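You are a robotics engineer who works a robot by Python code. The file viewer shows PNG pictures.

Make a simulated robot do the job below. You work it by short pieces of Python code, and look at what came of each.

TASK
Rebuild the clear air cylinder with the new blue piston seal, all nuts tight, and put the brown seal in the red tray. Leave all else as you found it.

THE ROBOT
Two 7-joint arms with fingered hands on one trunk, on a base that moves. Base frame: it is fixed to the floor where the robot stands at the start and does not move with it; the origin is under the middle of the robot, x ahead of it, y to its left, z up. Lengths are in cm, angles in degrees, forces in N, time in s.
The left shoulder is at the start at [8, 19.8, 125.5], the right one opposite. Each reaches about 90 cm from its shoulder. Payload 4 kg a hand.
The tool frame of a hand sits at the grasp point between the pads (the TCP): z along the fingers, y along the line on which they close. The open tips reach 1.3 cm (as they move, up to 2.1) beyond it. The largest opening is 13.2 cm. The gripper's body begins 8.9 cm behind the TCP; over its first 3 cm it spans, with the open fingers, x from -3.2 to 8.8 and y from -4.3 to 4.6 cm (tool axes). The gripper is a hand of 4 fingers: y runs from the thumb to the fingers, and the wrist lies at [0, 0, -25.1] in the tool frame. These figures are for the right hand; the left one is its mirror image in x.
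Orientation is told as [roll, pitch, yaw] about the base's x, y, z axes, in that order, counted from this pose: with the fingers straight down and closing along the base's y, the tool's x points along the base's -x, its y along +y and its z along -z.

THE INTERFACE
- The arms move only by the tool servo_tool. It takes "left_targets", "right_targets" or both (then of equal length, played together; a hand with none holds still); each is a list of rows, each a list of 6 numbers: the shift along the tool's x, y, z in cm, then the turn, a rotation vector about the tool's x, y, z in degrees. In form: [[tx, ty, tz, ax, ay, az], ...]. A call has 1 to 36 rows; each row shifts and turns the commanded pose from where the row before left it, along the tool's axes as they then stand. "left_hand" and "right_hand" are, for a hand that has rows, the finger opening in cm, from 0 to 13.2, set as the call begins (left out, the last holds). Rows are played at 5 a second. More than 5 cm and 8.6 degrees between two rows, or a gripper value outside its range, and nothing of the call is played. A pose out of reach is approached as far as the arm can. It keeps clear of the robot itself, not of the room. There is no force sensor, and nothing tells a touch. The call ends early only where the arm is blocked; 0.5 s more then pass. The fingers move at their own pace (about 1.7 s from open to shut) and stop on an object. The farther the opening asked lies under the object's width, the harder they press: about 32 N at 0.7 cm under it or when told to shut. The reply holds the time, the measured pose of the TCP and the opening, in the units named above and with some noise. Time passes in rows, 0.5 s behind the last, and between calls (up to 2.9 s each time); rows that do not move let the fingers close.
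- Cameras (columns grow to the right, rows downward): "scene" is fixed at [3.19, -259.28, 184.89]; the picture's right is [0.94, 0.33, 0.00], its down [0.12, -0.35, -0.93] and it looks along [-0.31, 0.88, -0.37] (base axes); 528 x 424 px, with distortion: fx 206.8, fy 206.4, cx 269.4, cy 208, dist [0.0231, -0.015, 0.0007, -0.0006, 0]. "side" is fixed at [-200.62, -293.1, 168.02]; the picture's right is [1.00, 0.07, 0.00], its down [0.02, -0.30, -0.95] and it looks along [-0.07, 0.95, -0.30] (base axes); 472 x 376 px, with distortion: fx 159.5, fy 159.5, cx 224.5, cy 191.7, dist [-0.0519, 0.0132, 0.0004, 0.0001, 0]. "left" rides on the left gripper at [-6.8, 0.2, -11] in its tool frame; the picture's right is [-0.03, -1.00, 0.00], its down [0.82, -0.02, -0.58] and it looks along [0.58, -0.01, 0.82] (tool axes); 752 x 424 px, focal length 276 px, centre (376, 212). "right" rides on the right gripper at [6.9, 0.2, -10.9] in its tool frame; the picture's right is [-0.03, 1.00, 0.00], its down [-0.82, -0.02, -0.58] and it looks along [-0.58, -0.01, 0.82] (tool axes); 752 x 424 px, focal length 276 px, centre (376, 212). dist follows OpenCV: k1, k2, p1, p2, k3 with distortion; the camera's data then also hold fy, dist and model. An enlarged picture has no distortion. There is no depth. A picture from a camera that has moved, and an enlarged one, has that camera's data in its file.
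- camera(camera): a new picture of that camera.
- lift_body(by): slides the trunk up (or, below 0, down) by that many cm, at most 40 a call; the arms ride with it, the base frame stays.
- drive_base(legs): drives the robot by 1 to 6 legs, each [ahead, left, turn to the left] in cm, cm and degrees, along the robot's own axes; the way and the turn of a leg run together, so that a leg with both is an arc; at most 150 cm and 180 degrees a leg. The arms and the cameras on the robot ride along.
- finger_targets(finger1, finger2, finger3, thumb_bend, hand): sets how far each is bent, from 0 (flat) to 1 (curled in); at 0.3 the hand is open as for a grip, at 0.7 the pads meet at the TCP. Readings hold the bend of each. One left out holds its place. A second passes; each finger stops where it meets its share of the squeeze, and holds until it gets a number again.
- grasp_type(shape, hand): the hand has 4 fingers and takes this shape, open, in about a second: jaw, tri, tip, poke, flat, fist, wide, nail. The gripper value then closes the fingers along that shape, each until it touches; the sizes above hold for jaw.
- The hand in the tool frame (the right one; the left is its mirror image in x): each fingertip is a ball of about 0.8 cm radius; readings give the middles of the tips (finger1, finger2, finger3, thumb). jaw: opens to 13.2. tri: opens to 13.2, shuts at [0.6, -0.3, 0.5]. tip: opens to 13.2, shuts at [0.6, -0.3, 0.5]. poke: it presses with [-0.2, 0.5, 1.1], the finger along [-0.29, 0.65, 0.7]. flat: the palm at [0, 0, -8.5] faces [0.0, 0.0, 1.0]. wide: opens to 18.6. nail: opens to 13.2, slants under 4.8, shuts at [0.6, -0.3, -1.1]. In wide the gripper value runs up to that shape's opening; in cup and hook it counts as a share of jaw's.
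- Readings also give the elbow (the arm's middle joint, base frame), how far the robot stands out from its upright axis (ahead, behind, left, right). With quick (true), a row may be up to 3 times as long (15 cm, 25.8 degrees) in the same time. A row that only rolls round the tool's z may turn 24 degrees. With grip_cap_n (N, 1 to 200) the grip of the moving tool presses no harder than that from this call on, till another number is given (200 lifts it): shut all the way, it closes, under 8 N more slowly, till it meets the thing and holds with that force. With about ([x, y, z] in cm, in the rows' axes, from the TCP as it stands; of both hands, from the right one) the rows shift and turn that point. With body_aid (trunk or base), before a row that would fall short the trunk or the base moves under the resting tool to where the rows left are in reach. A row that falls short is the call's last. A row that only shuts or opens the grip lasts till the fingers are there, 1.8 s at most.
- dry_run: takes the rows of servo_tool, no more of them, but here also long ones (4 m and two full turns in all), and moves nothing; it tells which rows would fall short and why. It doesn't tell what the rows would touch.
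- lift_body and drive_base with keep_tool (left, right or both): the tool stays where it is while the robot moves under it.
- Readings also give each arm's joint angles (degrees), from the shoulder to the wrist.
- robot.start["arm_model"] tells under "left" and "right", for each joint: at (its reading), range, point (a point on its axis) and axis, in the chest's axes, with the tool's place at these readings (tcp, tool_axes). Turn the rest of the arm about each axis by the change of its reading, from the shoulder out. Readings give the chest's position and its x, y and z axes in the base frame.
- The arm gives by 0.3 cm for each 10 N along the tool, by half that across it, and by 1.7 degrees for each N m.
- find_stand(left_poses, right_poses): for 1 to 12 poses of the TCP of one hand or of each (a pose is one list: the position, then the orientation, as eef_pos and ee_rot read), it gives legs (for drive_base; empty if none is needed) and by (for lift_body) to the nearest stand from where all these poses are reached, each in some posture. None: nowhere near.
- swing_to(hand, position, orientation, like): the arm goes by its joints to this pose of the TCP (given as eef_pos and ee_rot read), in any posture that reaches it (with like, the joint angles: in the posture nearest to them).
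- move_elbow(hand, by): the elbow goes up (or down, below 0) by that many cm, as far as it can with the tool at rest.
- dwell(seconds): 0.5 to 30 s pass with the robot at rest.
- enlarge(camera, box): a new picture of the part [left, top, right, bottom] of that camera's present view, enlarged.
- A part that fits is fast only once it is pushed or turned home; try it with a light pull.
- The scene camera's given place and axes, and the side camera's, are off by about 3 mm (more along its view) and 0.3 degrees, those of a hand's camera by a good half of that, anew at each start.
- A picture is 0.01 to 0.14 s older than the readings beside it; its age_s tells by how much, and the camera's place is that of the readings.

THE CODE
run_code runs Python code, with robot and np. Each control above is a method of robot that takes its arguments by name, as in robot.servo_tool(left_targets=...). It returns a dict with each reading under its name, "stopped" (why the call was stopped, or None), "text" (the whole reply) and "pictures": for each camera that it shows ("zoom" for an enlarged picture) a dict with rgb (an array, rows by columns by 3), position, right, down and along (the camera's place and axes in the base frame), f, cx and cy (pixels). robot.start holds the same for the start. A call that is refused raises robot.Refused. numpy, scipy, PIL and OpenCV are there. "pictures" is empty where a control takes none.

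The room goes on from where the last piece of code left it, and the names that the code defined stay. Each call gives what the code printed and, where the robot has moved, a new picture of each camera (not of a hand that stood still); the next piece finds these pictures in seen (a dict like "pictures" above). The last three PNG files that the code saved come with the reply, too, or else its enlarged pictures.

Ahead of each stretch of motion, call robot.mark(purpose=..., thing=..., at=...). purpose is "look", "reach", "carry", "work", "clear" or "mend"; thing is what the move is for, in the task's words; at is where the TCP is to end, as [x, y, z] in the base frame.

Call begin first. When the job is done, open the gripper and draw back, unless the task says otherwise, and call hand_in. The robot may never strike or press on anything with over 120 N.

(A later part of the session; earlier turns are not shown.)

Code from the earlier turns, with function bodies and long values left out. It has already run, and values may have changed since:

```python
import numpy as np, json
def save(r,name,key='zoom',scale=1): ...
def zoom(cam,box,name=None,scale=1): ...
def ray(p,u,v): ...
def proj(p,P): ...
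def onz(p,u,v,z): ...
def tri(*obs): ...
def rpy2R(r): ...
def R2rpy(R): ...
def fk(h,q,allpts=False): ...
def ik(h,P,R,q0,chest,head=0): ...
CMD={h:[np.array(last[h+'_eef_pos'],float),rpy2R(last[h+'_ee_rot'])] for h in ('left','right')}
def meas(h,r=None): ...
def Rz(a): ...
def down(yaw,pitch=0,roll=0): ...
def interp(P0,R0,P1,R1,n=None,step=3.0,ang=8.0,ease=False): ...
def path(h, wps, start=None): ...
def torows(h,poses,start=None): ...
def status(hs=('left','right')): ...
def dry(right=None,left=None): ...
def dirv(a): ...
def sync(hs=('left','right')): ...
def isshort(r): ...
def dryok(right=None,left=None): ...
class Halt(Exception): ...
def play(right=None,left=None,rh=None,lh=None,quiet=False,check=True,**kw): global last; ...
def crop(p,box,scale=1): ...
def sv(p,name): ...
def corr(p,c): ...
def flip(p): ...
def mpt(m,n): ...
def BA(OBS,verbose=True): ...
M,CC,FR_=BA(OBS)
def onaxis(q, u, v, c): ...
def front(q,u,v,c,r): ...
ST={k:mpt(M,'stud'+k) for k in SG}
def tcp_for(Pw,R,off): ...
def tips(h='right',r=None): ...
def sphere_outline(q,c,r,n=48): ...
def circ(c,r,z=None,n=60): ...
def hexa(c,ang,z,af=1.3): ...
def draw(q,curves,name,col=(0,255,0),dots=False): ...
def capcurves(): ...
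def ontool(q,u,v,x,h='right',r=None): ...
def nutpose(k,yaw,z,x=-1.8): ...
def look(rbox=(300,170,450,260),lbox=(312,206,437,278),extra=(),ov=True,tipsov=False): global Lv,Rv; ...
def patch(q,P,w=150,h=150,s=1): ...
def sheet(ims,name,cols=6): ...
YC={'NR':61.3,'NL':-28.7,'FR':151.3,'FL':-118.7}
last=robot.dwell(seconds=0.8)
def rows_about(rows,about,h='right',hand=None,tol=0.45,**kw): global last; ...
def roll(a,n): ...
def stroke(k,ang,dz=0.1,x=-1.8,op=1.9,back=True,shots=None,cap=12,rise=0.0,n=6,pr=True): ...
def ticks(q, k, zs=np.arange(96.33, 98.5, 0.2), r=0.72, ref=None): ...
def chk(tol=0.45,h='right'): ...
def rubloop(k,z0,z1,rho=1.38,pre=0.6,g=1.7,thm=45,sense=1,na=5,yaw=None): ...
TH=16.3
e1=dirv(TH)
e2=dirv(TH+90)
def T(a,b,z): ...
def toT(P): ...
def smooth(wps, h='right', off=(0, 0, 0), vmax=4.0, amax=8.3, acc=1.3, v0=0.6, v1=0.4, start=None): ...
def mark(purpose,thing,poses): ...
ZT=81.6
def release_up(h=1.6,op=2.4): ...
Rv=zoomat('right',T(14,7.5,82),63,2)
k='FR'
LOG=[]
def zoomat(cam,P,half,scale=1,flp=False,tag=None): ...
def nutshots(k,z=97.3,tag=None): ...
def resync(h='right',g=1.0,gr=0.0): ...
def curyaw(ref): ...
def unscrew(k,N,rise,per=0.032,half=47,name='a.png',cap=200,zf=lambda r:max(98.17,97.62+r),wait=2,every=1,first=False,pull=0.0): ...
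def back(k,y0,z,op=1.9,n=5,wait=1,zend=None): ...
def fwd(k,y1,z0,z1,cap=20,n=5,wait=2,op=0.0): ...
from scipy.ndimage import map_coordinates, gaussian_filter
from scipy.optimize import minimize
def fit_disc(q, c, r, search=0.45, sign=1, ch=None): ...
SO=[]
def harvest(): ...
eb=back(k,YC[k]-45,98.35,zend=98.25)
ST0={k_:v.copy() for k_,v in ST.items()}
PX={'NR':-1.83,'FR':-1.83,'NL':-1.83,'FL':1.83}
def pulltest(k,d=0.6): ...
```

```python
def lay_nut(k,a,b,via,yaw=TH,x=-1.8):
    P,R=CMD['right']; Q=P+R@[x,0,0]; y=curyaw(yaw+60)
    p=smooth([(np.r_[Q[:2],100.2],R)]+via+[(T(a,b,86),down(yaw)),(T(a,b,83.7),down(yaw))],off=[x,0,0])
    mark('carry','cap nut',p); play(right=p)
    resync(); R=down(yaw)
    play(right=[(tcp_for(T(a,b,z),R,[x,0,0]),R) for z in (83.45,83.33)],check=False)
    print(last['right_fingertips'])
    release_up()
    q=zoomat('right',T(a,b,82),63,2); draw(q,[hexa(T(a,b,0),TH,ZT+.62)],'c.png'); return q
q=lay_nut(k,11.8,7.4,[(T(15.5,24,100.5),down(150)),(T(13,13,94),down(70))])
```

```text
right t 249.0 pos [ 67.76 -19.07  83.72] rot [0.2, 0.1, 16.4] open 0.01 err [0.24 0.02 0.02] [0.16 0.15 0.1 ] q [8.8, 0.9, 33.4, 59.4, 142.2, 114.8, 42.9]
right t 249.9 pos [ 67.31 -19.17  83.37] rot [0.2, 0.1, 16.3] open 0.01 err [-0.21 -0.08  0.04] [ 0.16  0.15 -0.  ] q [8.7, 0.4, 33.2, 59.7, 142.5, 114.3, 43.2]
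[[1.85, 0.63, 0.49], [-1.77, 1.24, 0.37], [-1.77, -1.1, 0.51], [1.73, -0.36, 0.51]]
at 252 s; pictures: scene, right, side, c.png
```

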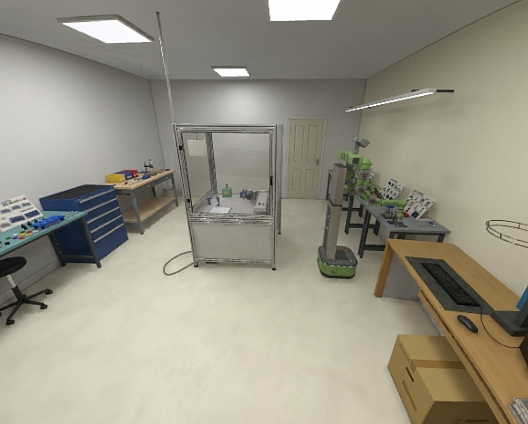

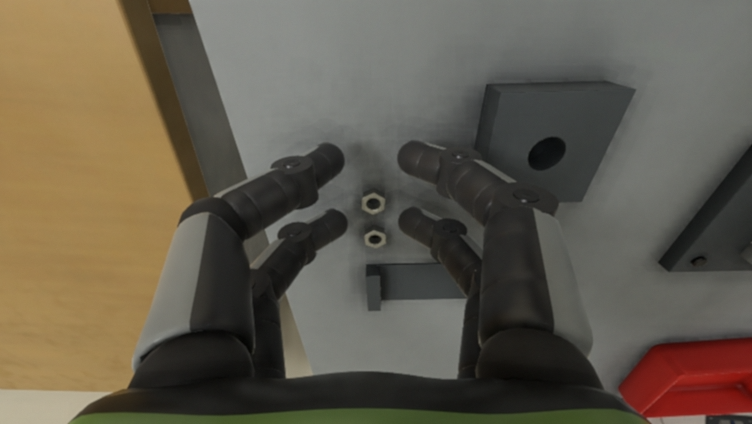

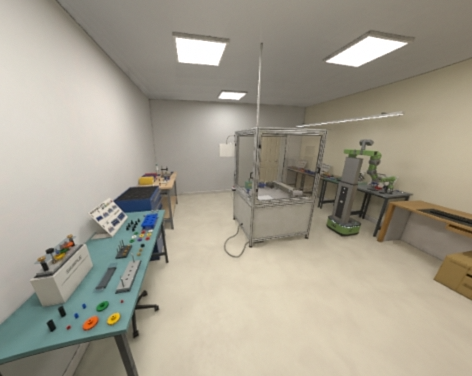

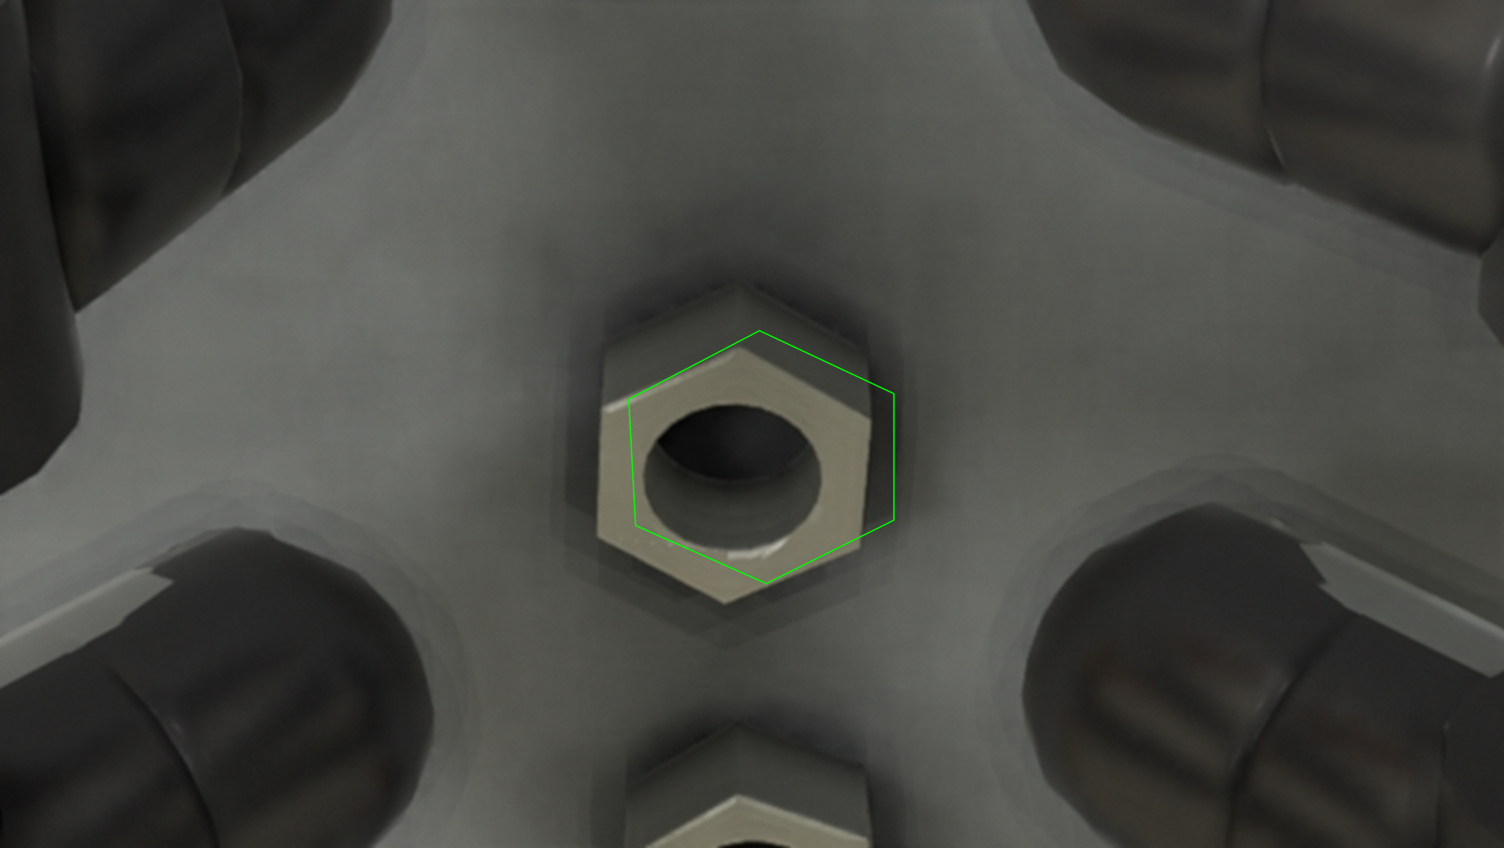

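```python
resync(g=0.8)
k='NL'; y0=YC[k]-45
p=smooth([(T(11,12,93),down(-5)),(T(10,25,102),down(-45)),(np.r_[ST[k][:2],102.3]-0.8*e1,down(y0)),(np.r_[ST[k][:2],100.3],down(y0)),(np.r_[ST[k][:2],98.9],down(y0))],off=[PX[k],0,0])
mark('reach','cap nut (near left)',p); play(right=p,rh=2.0)
play(right=[nutpose(k,y0,z,PX[k]) for z in (98.6,98.4)],check=False)
zoomat('right',ST[k],63,tag=k); harvest()
look(rbox=(310,160,450,250),extra=capcurves(),tipsov=True)
dryok(right=[nutpose(k,y,98.2,PX[k]) for y in np.linspace(y0,y0+94,13)])
```

```text
right t 256.0 pos [58.94 11.18 98.99] rot [0.0, 0.1, -73.5] open 1.88 err [-0.04 -0.17  0.09] [0.1  0.03 0.2 ] q [-30.2, 11.4, 47.1, 52.2, 123.6, 143.3, 153.4]
right t 256.7 pos [59.04 11.12 98.54] rot [0.0, 0.0, -73.5] open 1.88 err [ 0.06 -0.23  0.14] [0.  0.  0.2] q [-30.2, 11.7, 45.9, 52.6, 124.4, 142.2, 154.1]
FR yaw 106.4 score 0.97 offset table [-0.03  0.16  0.  ]
FR yaw 106.1 score 0.95 offset table [0.19 0.12 0.  ]
FR yaw 106.3 score 0.94 offset table [0.09 0.17 0.  ]
FR yaw 106.4 score 0.91 offset table [0.02 0.2  0.  ]
FR yaw 106.1 score 0.88 offset table [0.03 0.15 0.  ]
FR yaw 106.1 score 0.92 offset table [0.09 0.03 0.  ]
NL yaw -73.5 score 1.00 offset table [-0.23 -0.27  0.  ]
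at 257 s; pictures: scene, right, side, a.png, b.png
```

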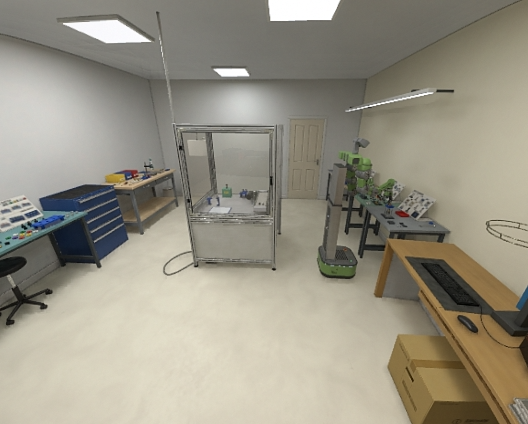

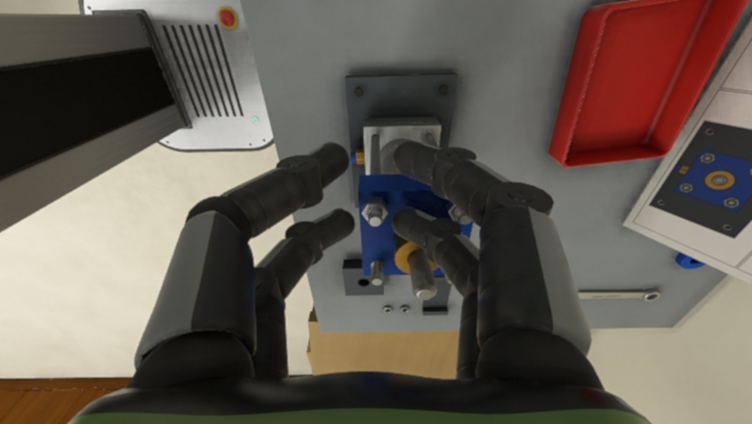

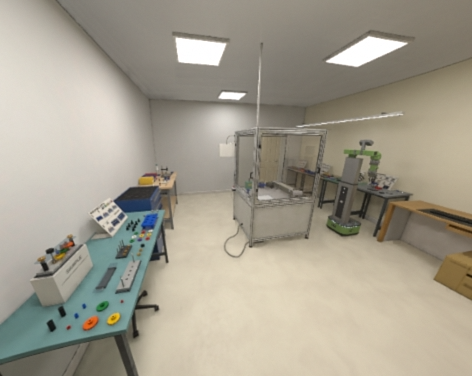

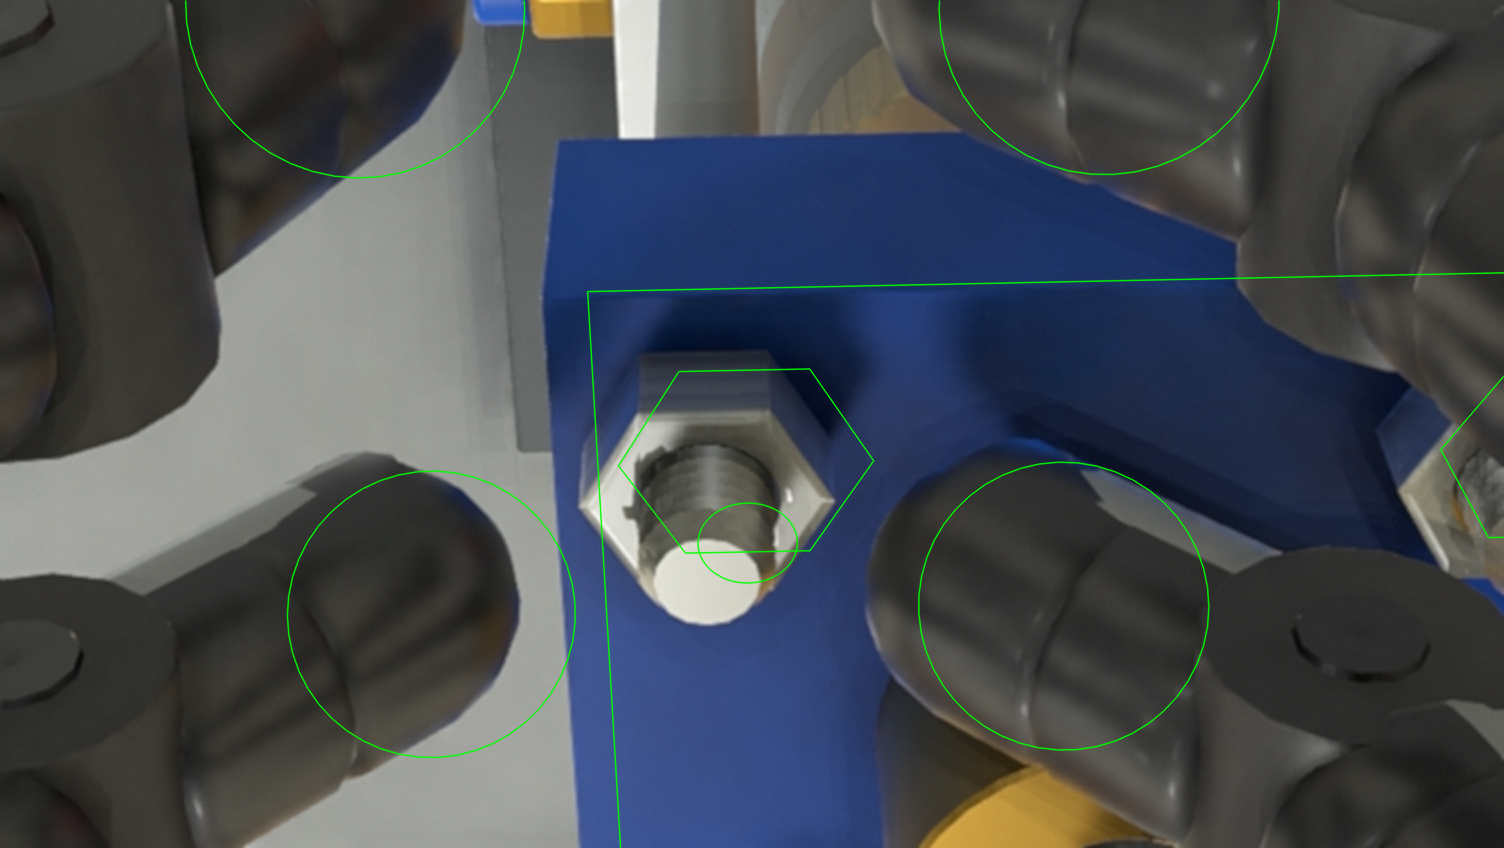

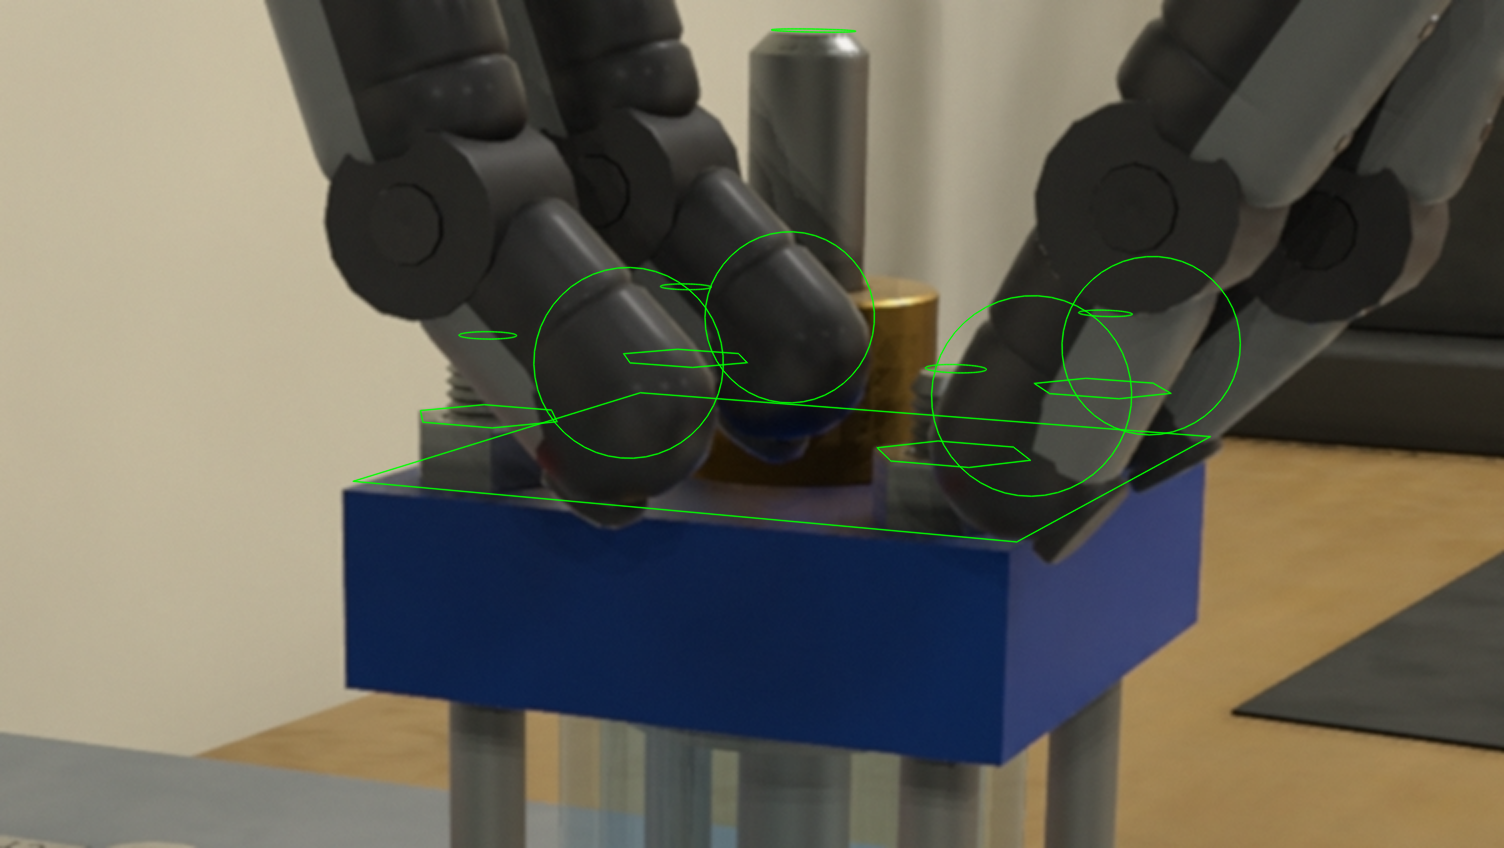

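```python
def camR(p):
    sg=-1 if p.get('flipped') else 1
    return np.stack([sg*np.array(p['right']),sg*np.array(p['down']),np.array(p['along'])],1)
MOUNT={}
for h in ('left','right'):
    p=robot.start['pictures'][h]; P,R=meas(h,robot.start); MOUNT[h]=(R.T@(p['position']-P),R.T@camR(p)); print(MOUNT[h])
np.set_printoptions(precision=3)
for i in range(5):
    r=robot.camera(camera='right'); p=r['pictures']['right']; R=camR(p)@MOUNT['right'][1].T
    print(p['position']-R@MOUNT['right'][0],R2rpy(R),p['age_s'])
for cam,z,tag,uv in SO[-3:]: print(z['position'],z['age_s'])
print(meas('right')[0],last['right_ee_rot'],CMD['right'][0])
print(R2rpy(camR(Rv)@MOUNT['right'][1].T),Rv['position'],p['position'])
np.set_printoptions(precision=2)
```

```text
(array([ -6.8 ,   0.29, -10.98]), array([[-0.02,  0.82,  0.58],
       [-1.  , -0.02, -0.01],
       [-0.  , -0.58,  0.82]]))
(array([  6.91,  -0.06, -10.87]), array([[-0.02, -0.82, -0.58],
       [ 1.  , -0.02, -0.01],
       [-0.  , -0.58,  0.82]]))
[59.043 11.198 98.581] [  0.045   0.004 -73.711] 0.106
[59.043 11.198 98.581] [  0.045   0.004 -73.711] 0.106
[59.043 11.198 98.581] [  0.045   0.004 -73.711] 0.106
[59.043 11.198 98.581] [  0.045   0.004 -73.711] 0.106
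[59.043 11.198 98.581] [  0.045   0.004 -73.711] 0.106
[ 67.52  -2.05 109.06] 0.128
[ 67.77  -2.2  109.18] 0.133
[ 57.04  17.81 109.45] 0.106
[59.04 11.12 98.54] [0.0, 0.0, -73.5] [58.982 11.354 98.4  ]
[  0.101   0.01  -73.619] [ 57.04   17.964 109.499] [ 57.04  17.81 109.45]
at 257 s; pictures: none, as the robot has not moved
```

```python
def back(k,y0,z,op=1.9,n=5,wait=1,zend=None):
    y1=curyaw(y0); x=PX[k]; zend=z if zend is None else zend
    play(right=[nutpose(k,y1,z,x)]*wait+[nutpose(k,y,z,x) for y in np.linspace(y1,y0,n+1)[1:-1]]+[nutpose(k,y0,zend,x)],rh=op,quick=True,quiet=True,check=False)
    e=chk(0.5); resync(g=0.15); return e
resync(g=0.4)
robot.mark(purpose='work',thing='cap nut (near left)',at=list(map(float,nutpose(k,YC[k]+45,98.2,PX[k])[0])))
rise=unscrew(k,12,0.0,first=True,half=46,wait=2,every=2,cap=200)
```

```text
0 dt 0.0 1.9 back None err [-0.12 -0.21  0.21] z 98.41 tips 0.9 -0.89
1 dt 1.7 2.5 back [-0.02  0.15 -0.01] err [-0.14 -0.09  0.18] z 98.38 tips 0.9 -0.89
2 dt 1.7 1.8 back [-0.18  0.08  0.13] err [-0.05 -0.08  0.19] z 98.39 tips 0.94 -0.8
3 dt 1.7 2.3 back [-0.09  0.07 -0.01] err [-0.24 -0.13  0.2 ] z 98.4 tips 0.78 -0.81
4 dt 1.7 1.8 back [-0.14  0.07  0.16] err [-0.3  -0.03  0.36] z 98.56 tips 0.82 -1.01
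5 dt 1.7 1.8 back [-0.16  0.05  0.14] err [-0.32 -0.06  0.4 ] z 98.6 tips 0.8 -0.87
6 dt 1.7 2.5 back [ 0.01 -0.06  0.06] err [-0.17 -0.17  0.36] z 98.56 tips 0.96 -0.77
7 dt 1.7 2.5 back [-0.22 -0.05  0.03] err [-0.07 -0.18  0.32] z 98.52 tips 0.98 -0.72
8 dt 1.7 1.9 back [-0.25  0.11  0.2 ] err [-0.37 -0.09  0.26] z 98.46 tips 0.76 -1.0
9 dt 1.6 1.9 back [-0.08  0.1   0.14] err [-0.36 -0.08  0.46] z 98.66 tips 0.82 -0.95
10 dt 1.6 2.5 back [-0.2   0.03 -0.03] err [-0.33 -0.2   0.35] z 98.55 tips 0.87 -0.78
11 dt 1.7 2.5 back [-0.14  0.09  0.06] err [-0.13 -0.09  0.36] z 98.56 tips 0.96 -0.82
at 301 s; pictures: scene, right, side, a.png
```

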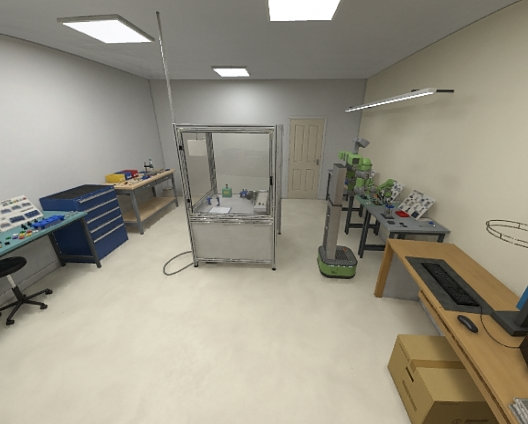

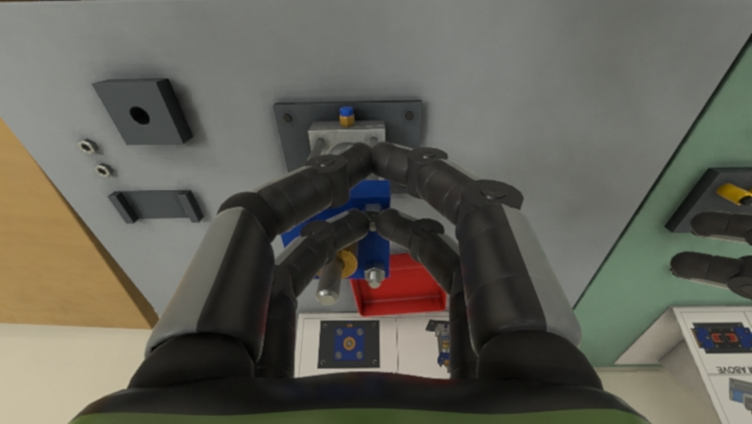

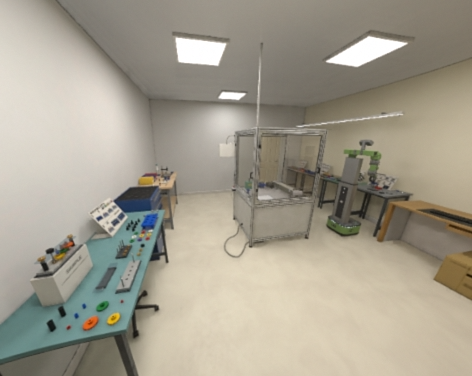

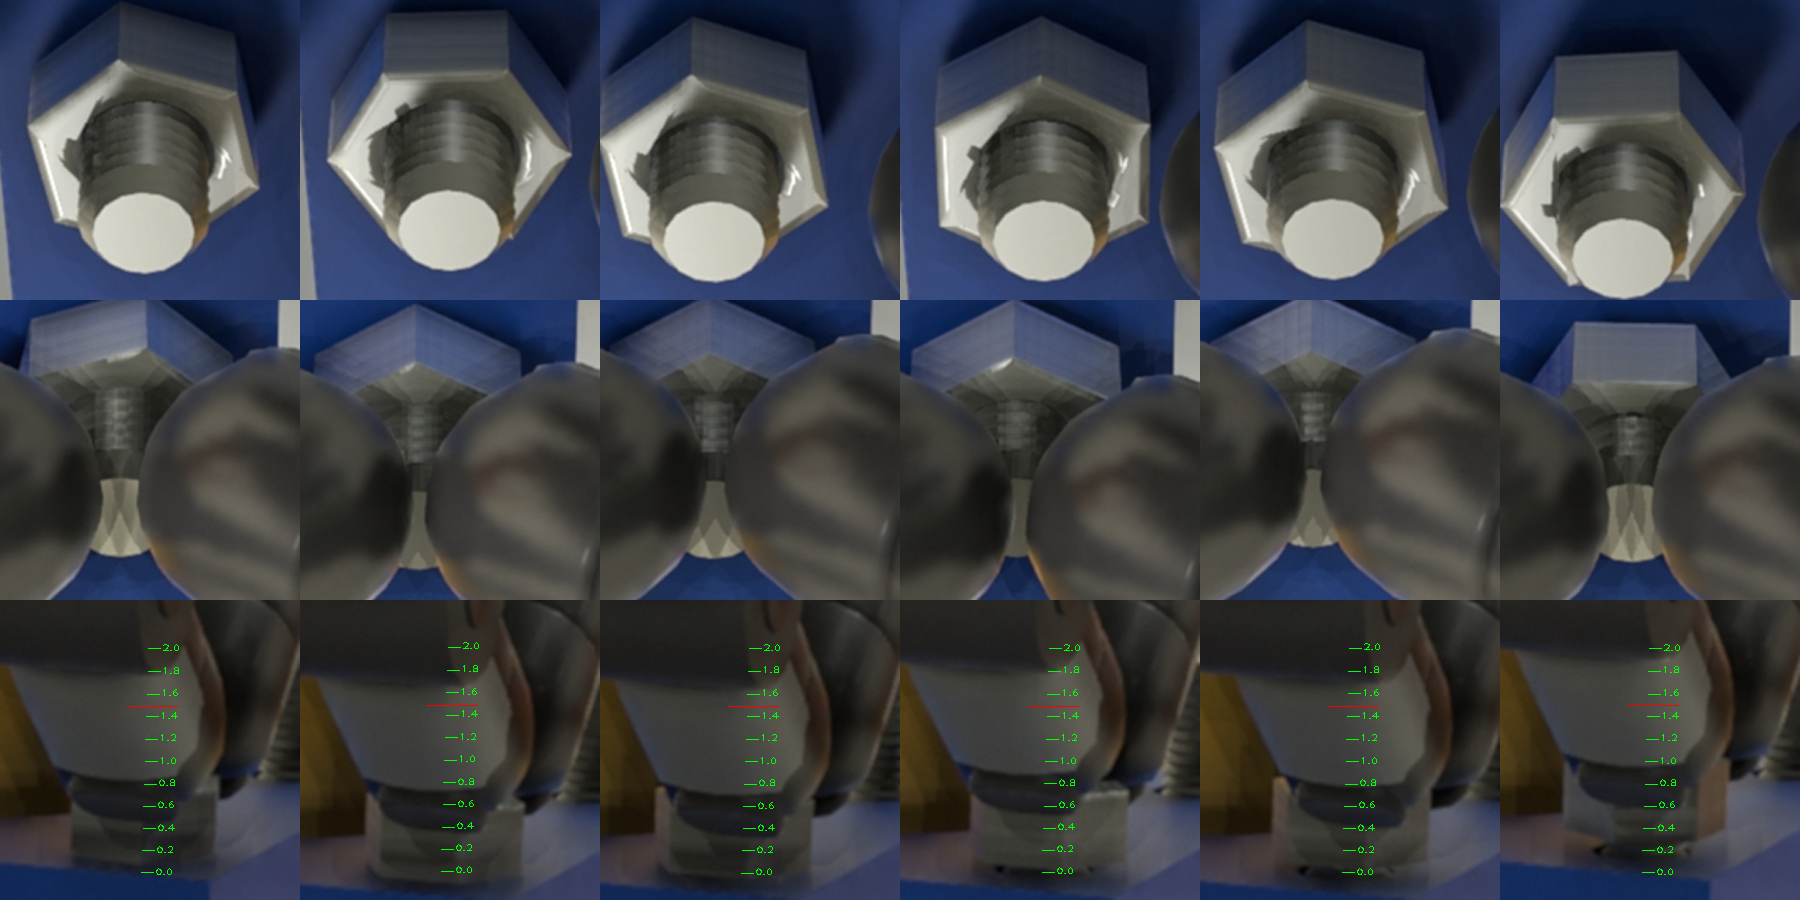

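```python
def fwd(k,y1,z0,z1,cap=20,n=5,wait=2,op=0.0):
    y0=curyaw(y1); x=PX[k]
    play(right=[tuple(CMD['right'])]*(wait-1)+[nutpose(k,y0,z0,x)]+[nutpose(k,y,z,x) for y,z in zip(np.linspace(y0,y1,n+1)[1:],np.linspace(z0,z1,n+1)[1:])],rh=op,quick=True,quiet=True,check=False,grip_cap_n=cap)
    return chk(0.6)
rise=unscrew(k,6,0.2,half=46,wait=2,cap=200,zf=lambda r:98.12)
```

```text
0 dt 1.7 2.5 back [-0.1   0.07  0.09] err [-0.15 -0.21  0.4 ] z 98.55 tips 0.87 -0.86
1 dt 1.7 2.5 back [-0.23  0.09  0.22] err [-0.31 -0.13  0.58] z 98.73 tips 0.89 -0.91
2 dt 1.7 2.5 back [-0.31  0.14  0.19] err [-0.06 -0.14  0.49] z 98.64 tips 0.77 -0.82
3 dt 1.7 2.5 back [-0.12  0.18  0.1 ] err [-0.21 -0.24  0.51] z 98.66 tips 1.0 -0.74
4 dt 1.6 2.5 back [-0.15  0.02  0.17] err [-0.23 -0.27  0.45] z 98.6 tips 1.04 -0.77
5 dt 1.6 2.5 back [-0.21  0.08  0.14] err [-0.35 -0.15  0.45] z 98.6 tips 0.96 -0.81
at 326 s; pictures: scene, side, a.png
```

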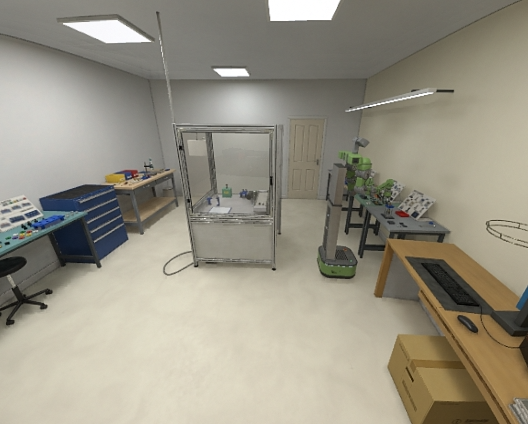

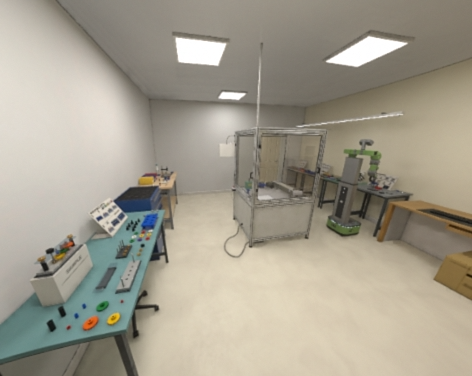

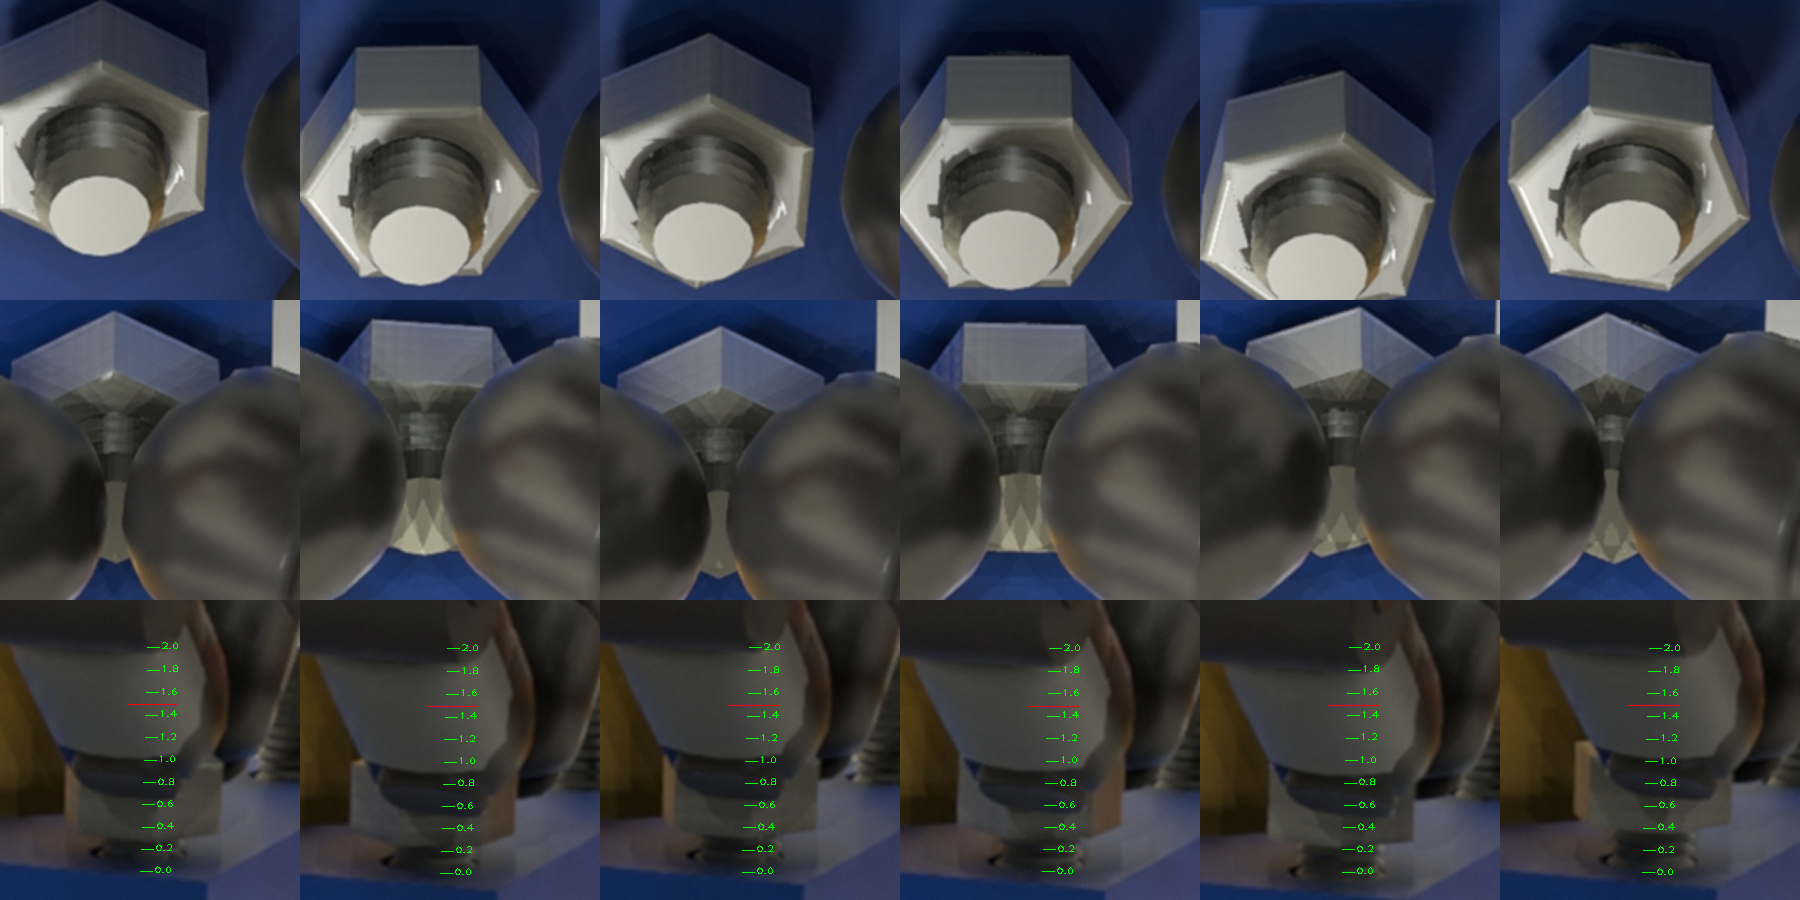

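```python
def back(k,y0,z,op=1.9,n=5,wait=1,zend=None):
    y1=curyaw(y0); x=PX[k]; zend=z if zend is None else zend
    play(right=[nutpose(k,y1,z,x)]*wait+[nutpose(k,y,z,x) for y in np.linspace(y1,y0,n+1)[1:-1]]+[nutpose(k,y0,zend,x)],rh=op,quick=True,quiet=True,check=False)
    e=chk(0.5); resync(g=0.45); return e
rise=unscrew(k,4,0.38,half=45,wait=2,cap=20,zf=lambda r:98.08)
```

```text
0 dt 1.7 2.4 back [-0.27  0.22  0.14] err [-0.4  -0.25  0.44] z 98.55 tips 1.03 -0.78
1 dt 1.7 2.5 back [-0.07 -0.01  0.09] err [-0.08 -0.    0.41] z 98.52 tips 0.79 -0.78
2 dt 1.7 2.5 back [-0.04  0.04  0.18] err [-0.06 -0.08 -0.04] z 98.07 tips 1.18 -1.03
3 dt 1.6 2.7 back [-0.02 -0.07  0.04] err [-0.02 -0.17  0.01] z 98.12 tips 1.21 -1.11
at 343 s; pictures: scene, right, side, a.png
```

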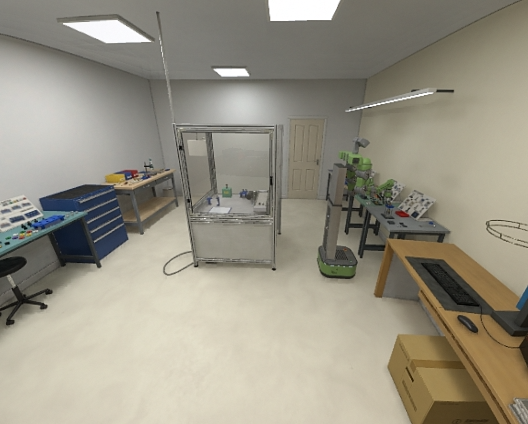

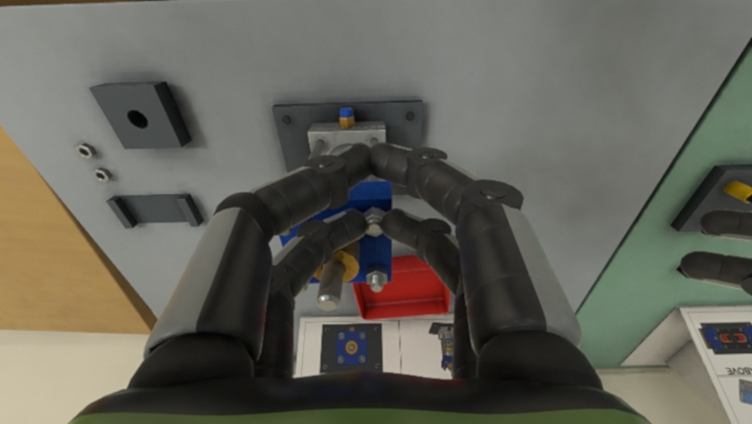

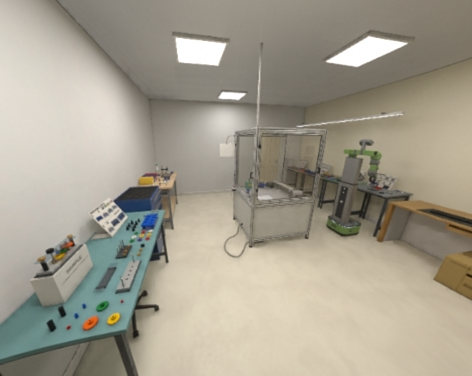

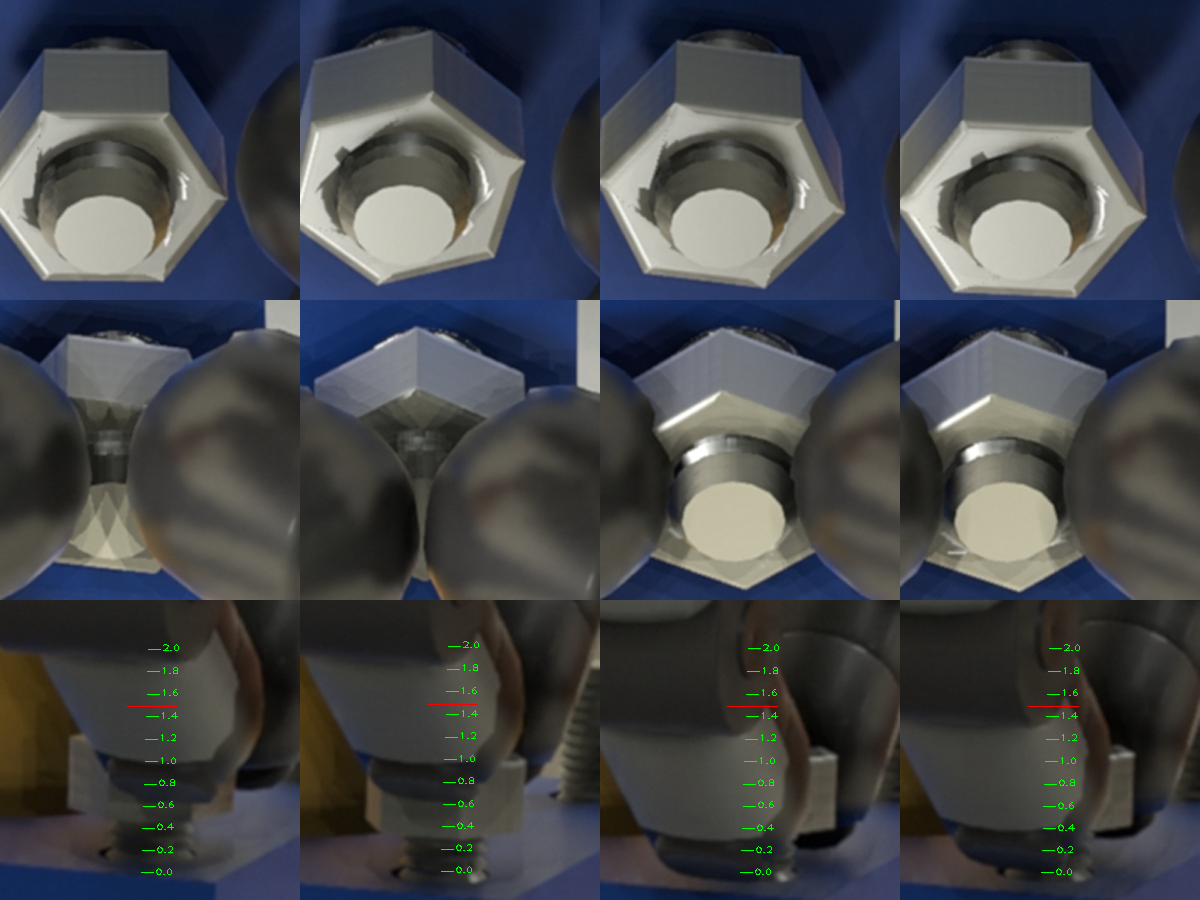

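```python
rise=unscrew(k,1,0.48,half=45,wait=2,cap=20,zf=lambda r:98.1)
pulltest(k,0.5)
```

```text
0 dt 1.7 2.5 back [0.08 0.01 0.04] err [-0.09 -0.15  0.01] z 98.14 tips 1.21 -1.01
pull: rose 0.36 of 0.5 [[1.77, 0.57, 0.44], [-1.79, 1.21, 0.42], [-1.78, -1.01, 0.46], [1.77, -0.35, 0.41]]
at 348 s; pictures: scene, right, side, a.png, b.png
```

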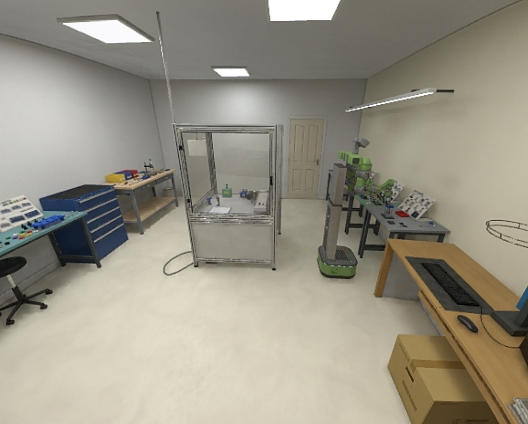

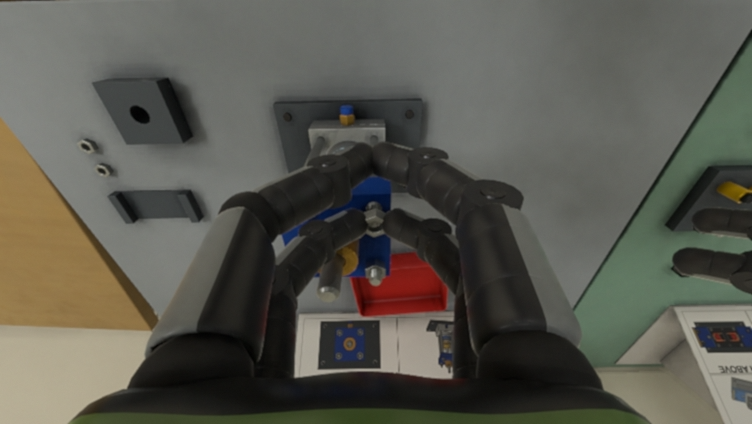

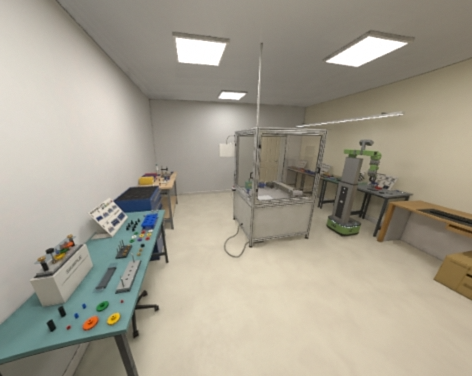

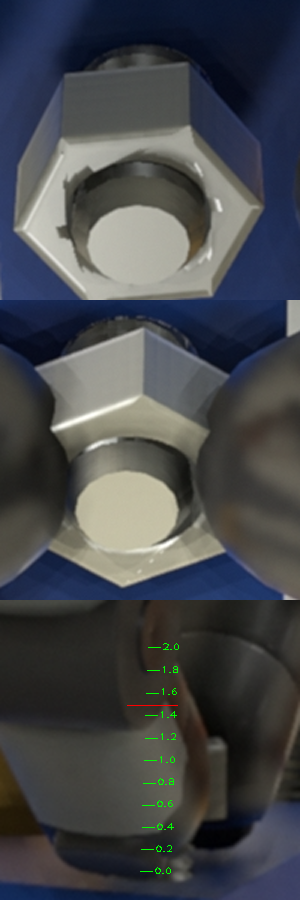

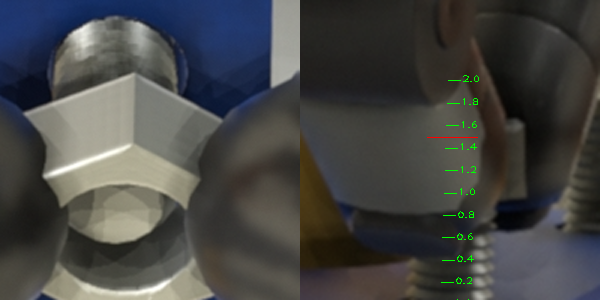

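```python
def lay_nut(k,a,b,via,yaw=TH,x=-1.8,zup=100.3):
    P,R=CMD['right']; Q=P+R@[x,0,0]
    p=smooth([(np.r_[Q[:2],zup],R)]+via+[(T(a,b,86),down(yaw)),(T(a,b,83.7),down(yaw))],off=[x,0,0])
    R=down(yaw); p+=[(tcp_for(T(a,b,z),R,[x,0,0]),R) for z in (83.5,83.4)]
    mark('carry','cap nut',p); play(right=p)
    print(last['right_fingertips'])
    release_up()
    q=zoomat('right',T(a,b,82),63,2); draw(q,[hexa(T(a,b,0),TH,ZT+.62)],'c.png'); return q
q=lay_nut(k,9.1,7.4,[(T(9.2,33,100.6),down(TH)),(T(9.1,21,99),down(TH)),(T(9.1,10.5,92),down(TH))])
status(['right'])
k='FL'; y0=YC[k]-45
p=smooth([(T(10,12,93),down(TH)),(T(12.5,24,102.5),down(TH)),(np.r_[ST[k][:2],103.2]-2*e2,down(y0)),(np.r_[ST[k][:2],101.3],down(y0)),(np.r_[ST[k][:2],98.9],down(y0))],off=[PX[k],0,0])
p+=[nutpose(k,y0,z,PX[k]) for z in (98.65,98.5,98.4)]
mark('reach','cap nut (far left)',p); play(right=p,rh=2.0)
zoomat('right',ST[k],63,tag=k); harvest()
look(rbox=(310,110,450,200),extra=capcurves(),tipsov=True)
dryok(right=[nutpose(k,y,98.2,PX[k]) for y in np.linspace(y0,y0+94,13)])
```

```text
right t 351.4 pos [ 64.87 -19.9   83.46] rot [0.3, 0.1, 16.4] open 0.12 err [-0.06 -0.05  0.06] [0.26 0.18 0.1 ] q [9.5, -12.0, 50.9, 51.8, 144.5, 110.4, 44.3]
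[[1.77, 0.57, 0.44], [-1.79, 1.21, 0.42], [-1.78, -1.01, 0.46], [1.77, -0.35, 0.41]]
right t 353.9 pos [ 64.76 -19.79  84.83] rot [0.3, 0.1, 16.4] open 2.52 err [-0.17  0.06 -0.17] [0.26 0.18 0.1 ] q [9.3, -13.1, 53.2, 52.7, 143.0, 113.4, 43.0]
right t 358.1 pos [65.86 11.54 98.4 ] rot [0.2, 0.1, 16.4] open 2.0 err [-0.02  0.08  0.  ] [0.16 0.15 0.1 ] q [-25.2, 25.3, 40.7, 37.2, 133.7, 129.2, 68.3]
NL yaw -74.7 score 1.00 offset table [-0.05 -0.3   0.  ]
NL yaw -74.7 score 1.00 offset table [-0.02 -0.27  0.  ]
NL yaw -74.9 score 1.00 offset table [-0.24 -0.35  0.  ]
NL yaw -74.6 score 1.00 offset table [-0.06 -0.36  0.  ]
NL yaw -74.8 score 1.00 offset table [-0.12 -0.34  0.  ]
NL yaw -74.7 score 1.00 offset table [-0.19 -0.48  0.  ]
NL yaw -74.8 score 1.00 offset table [-0.32 -0.15  0.  ]
NL yaw -74.8 score 1.00 offset table [-0.2  -0.37  0.  ]
NL yaw -75.0 score 1.00 offset table [-0.31 -0.36  0.  ]
NL yaw -74.8 score 0.99 offset table [-0.27 -0.4   0.  ]
NL yaw -74.8 score 0.93 offset table [-0.23 -0.58  0.  ]
NL yaw -74.9 score 0.94 offset table [-0.15 -0.33  0.  ]
NL yaw -73.7 score 0.94 offset table [-0.29 -0.29  0.  ]
NL yaw -73.7 score 0.89 offset table [-0.28 -0.21  0.  ]
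NL yaw -73.7 score 0.86 offset table [-0.19 -0.24  0.  ]
NL yaw -73.9 score 0.87 offset table [-0.19 -0.32  0.  ]
NL yaw -73.9 score 0.90 offset table [-0.08 -0.37  0.  ]
FL yaw 16.4 score 0.59 offset table [-0.38 -0.23  0.  ]
at 358 s; pictures: scene, right, side, c.png, a.png, b.png
```

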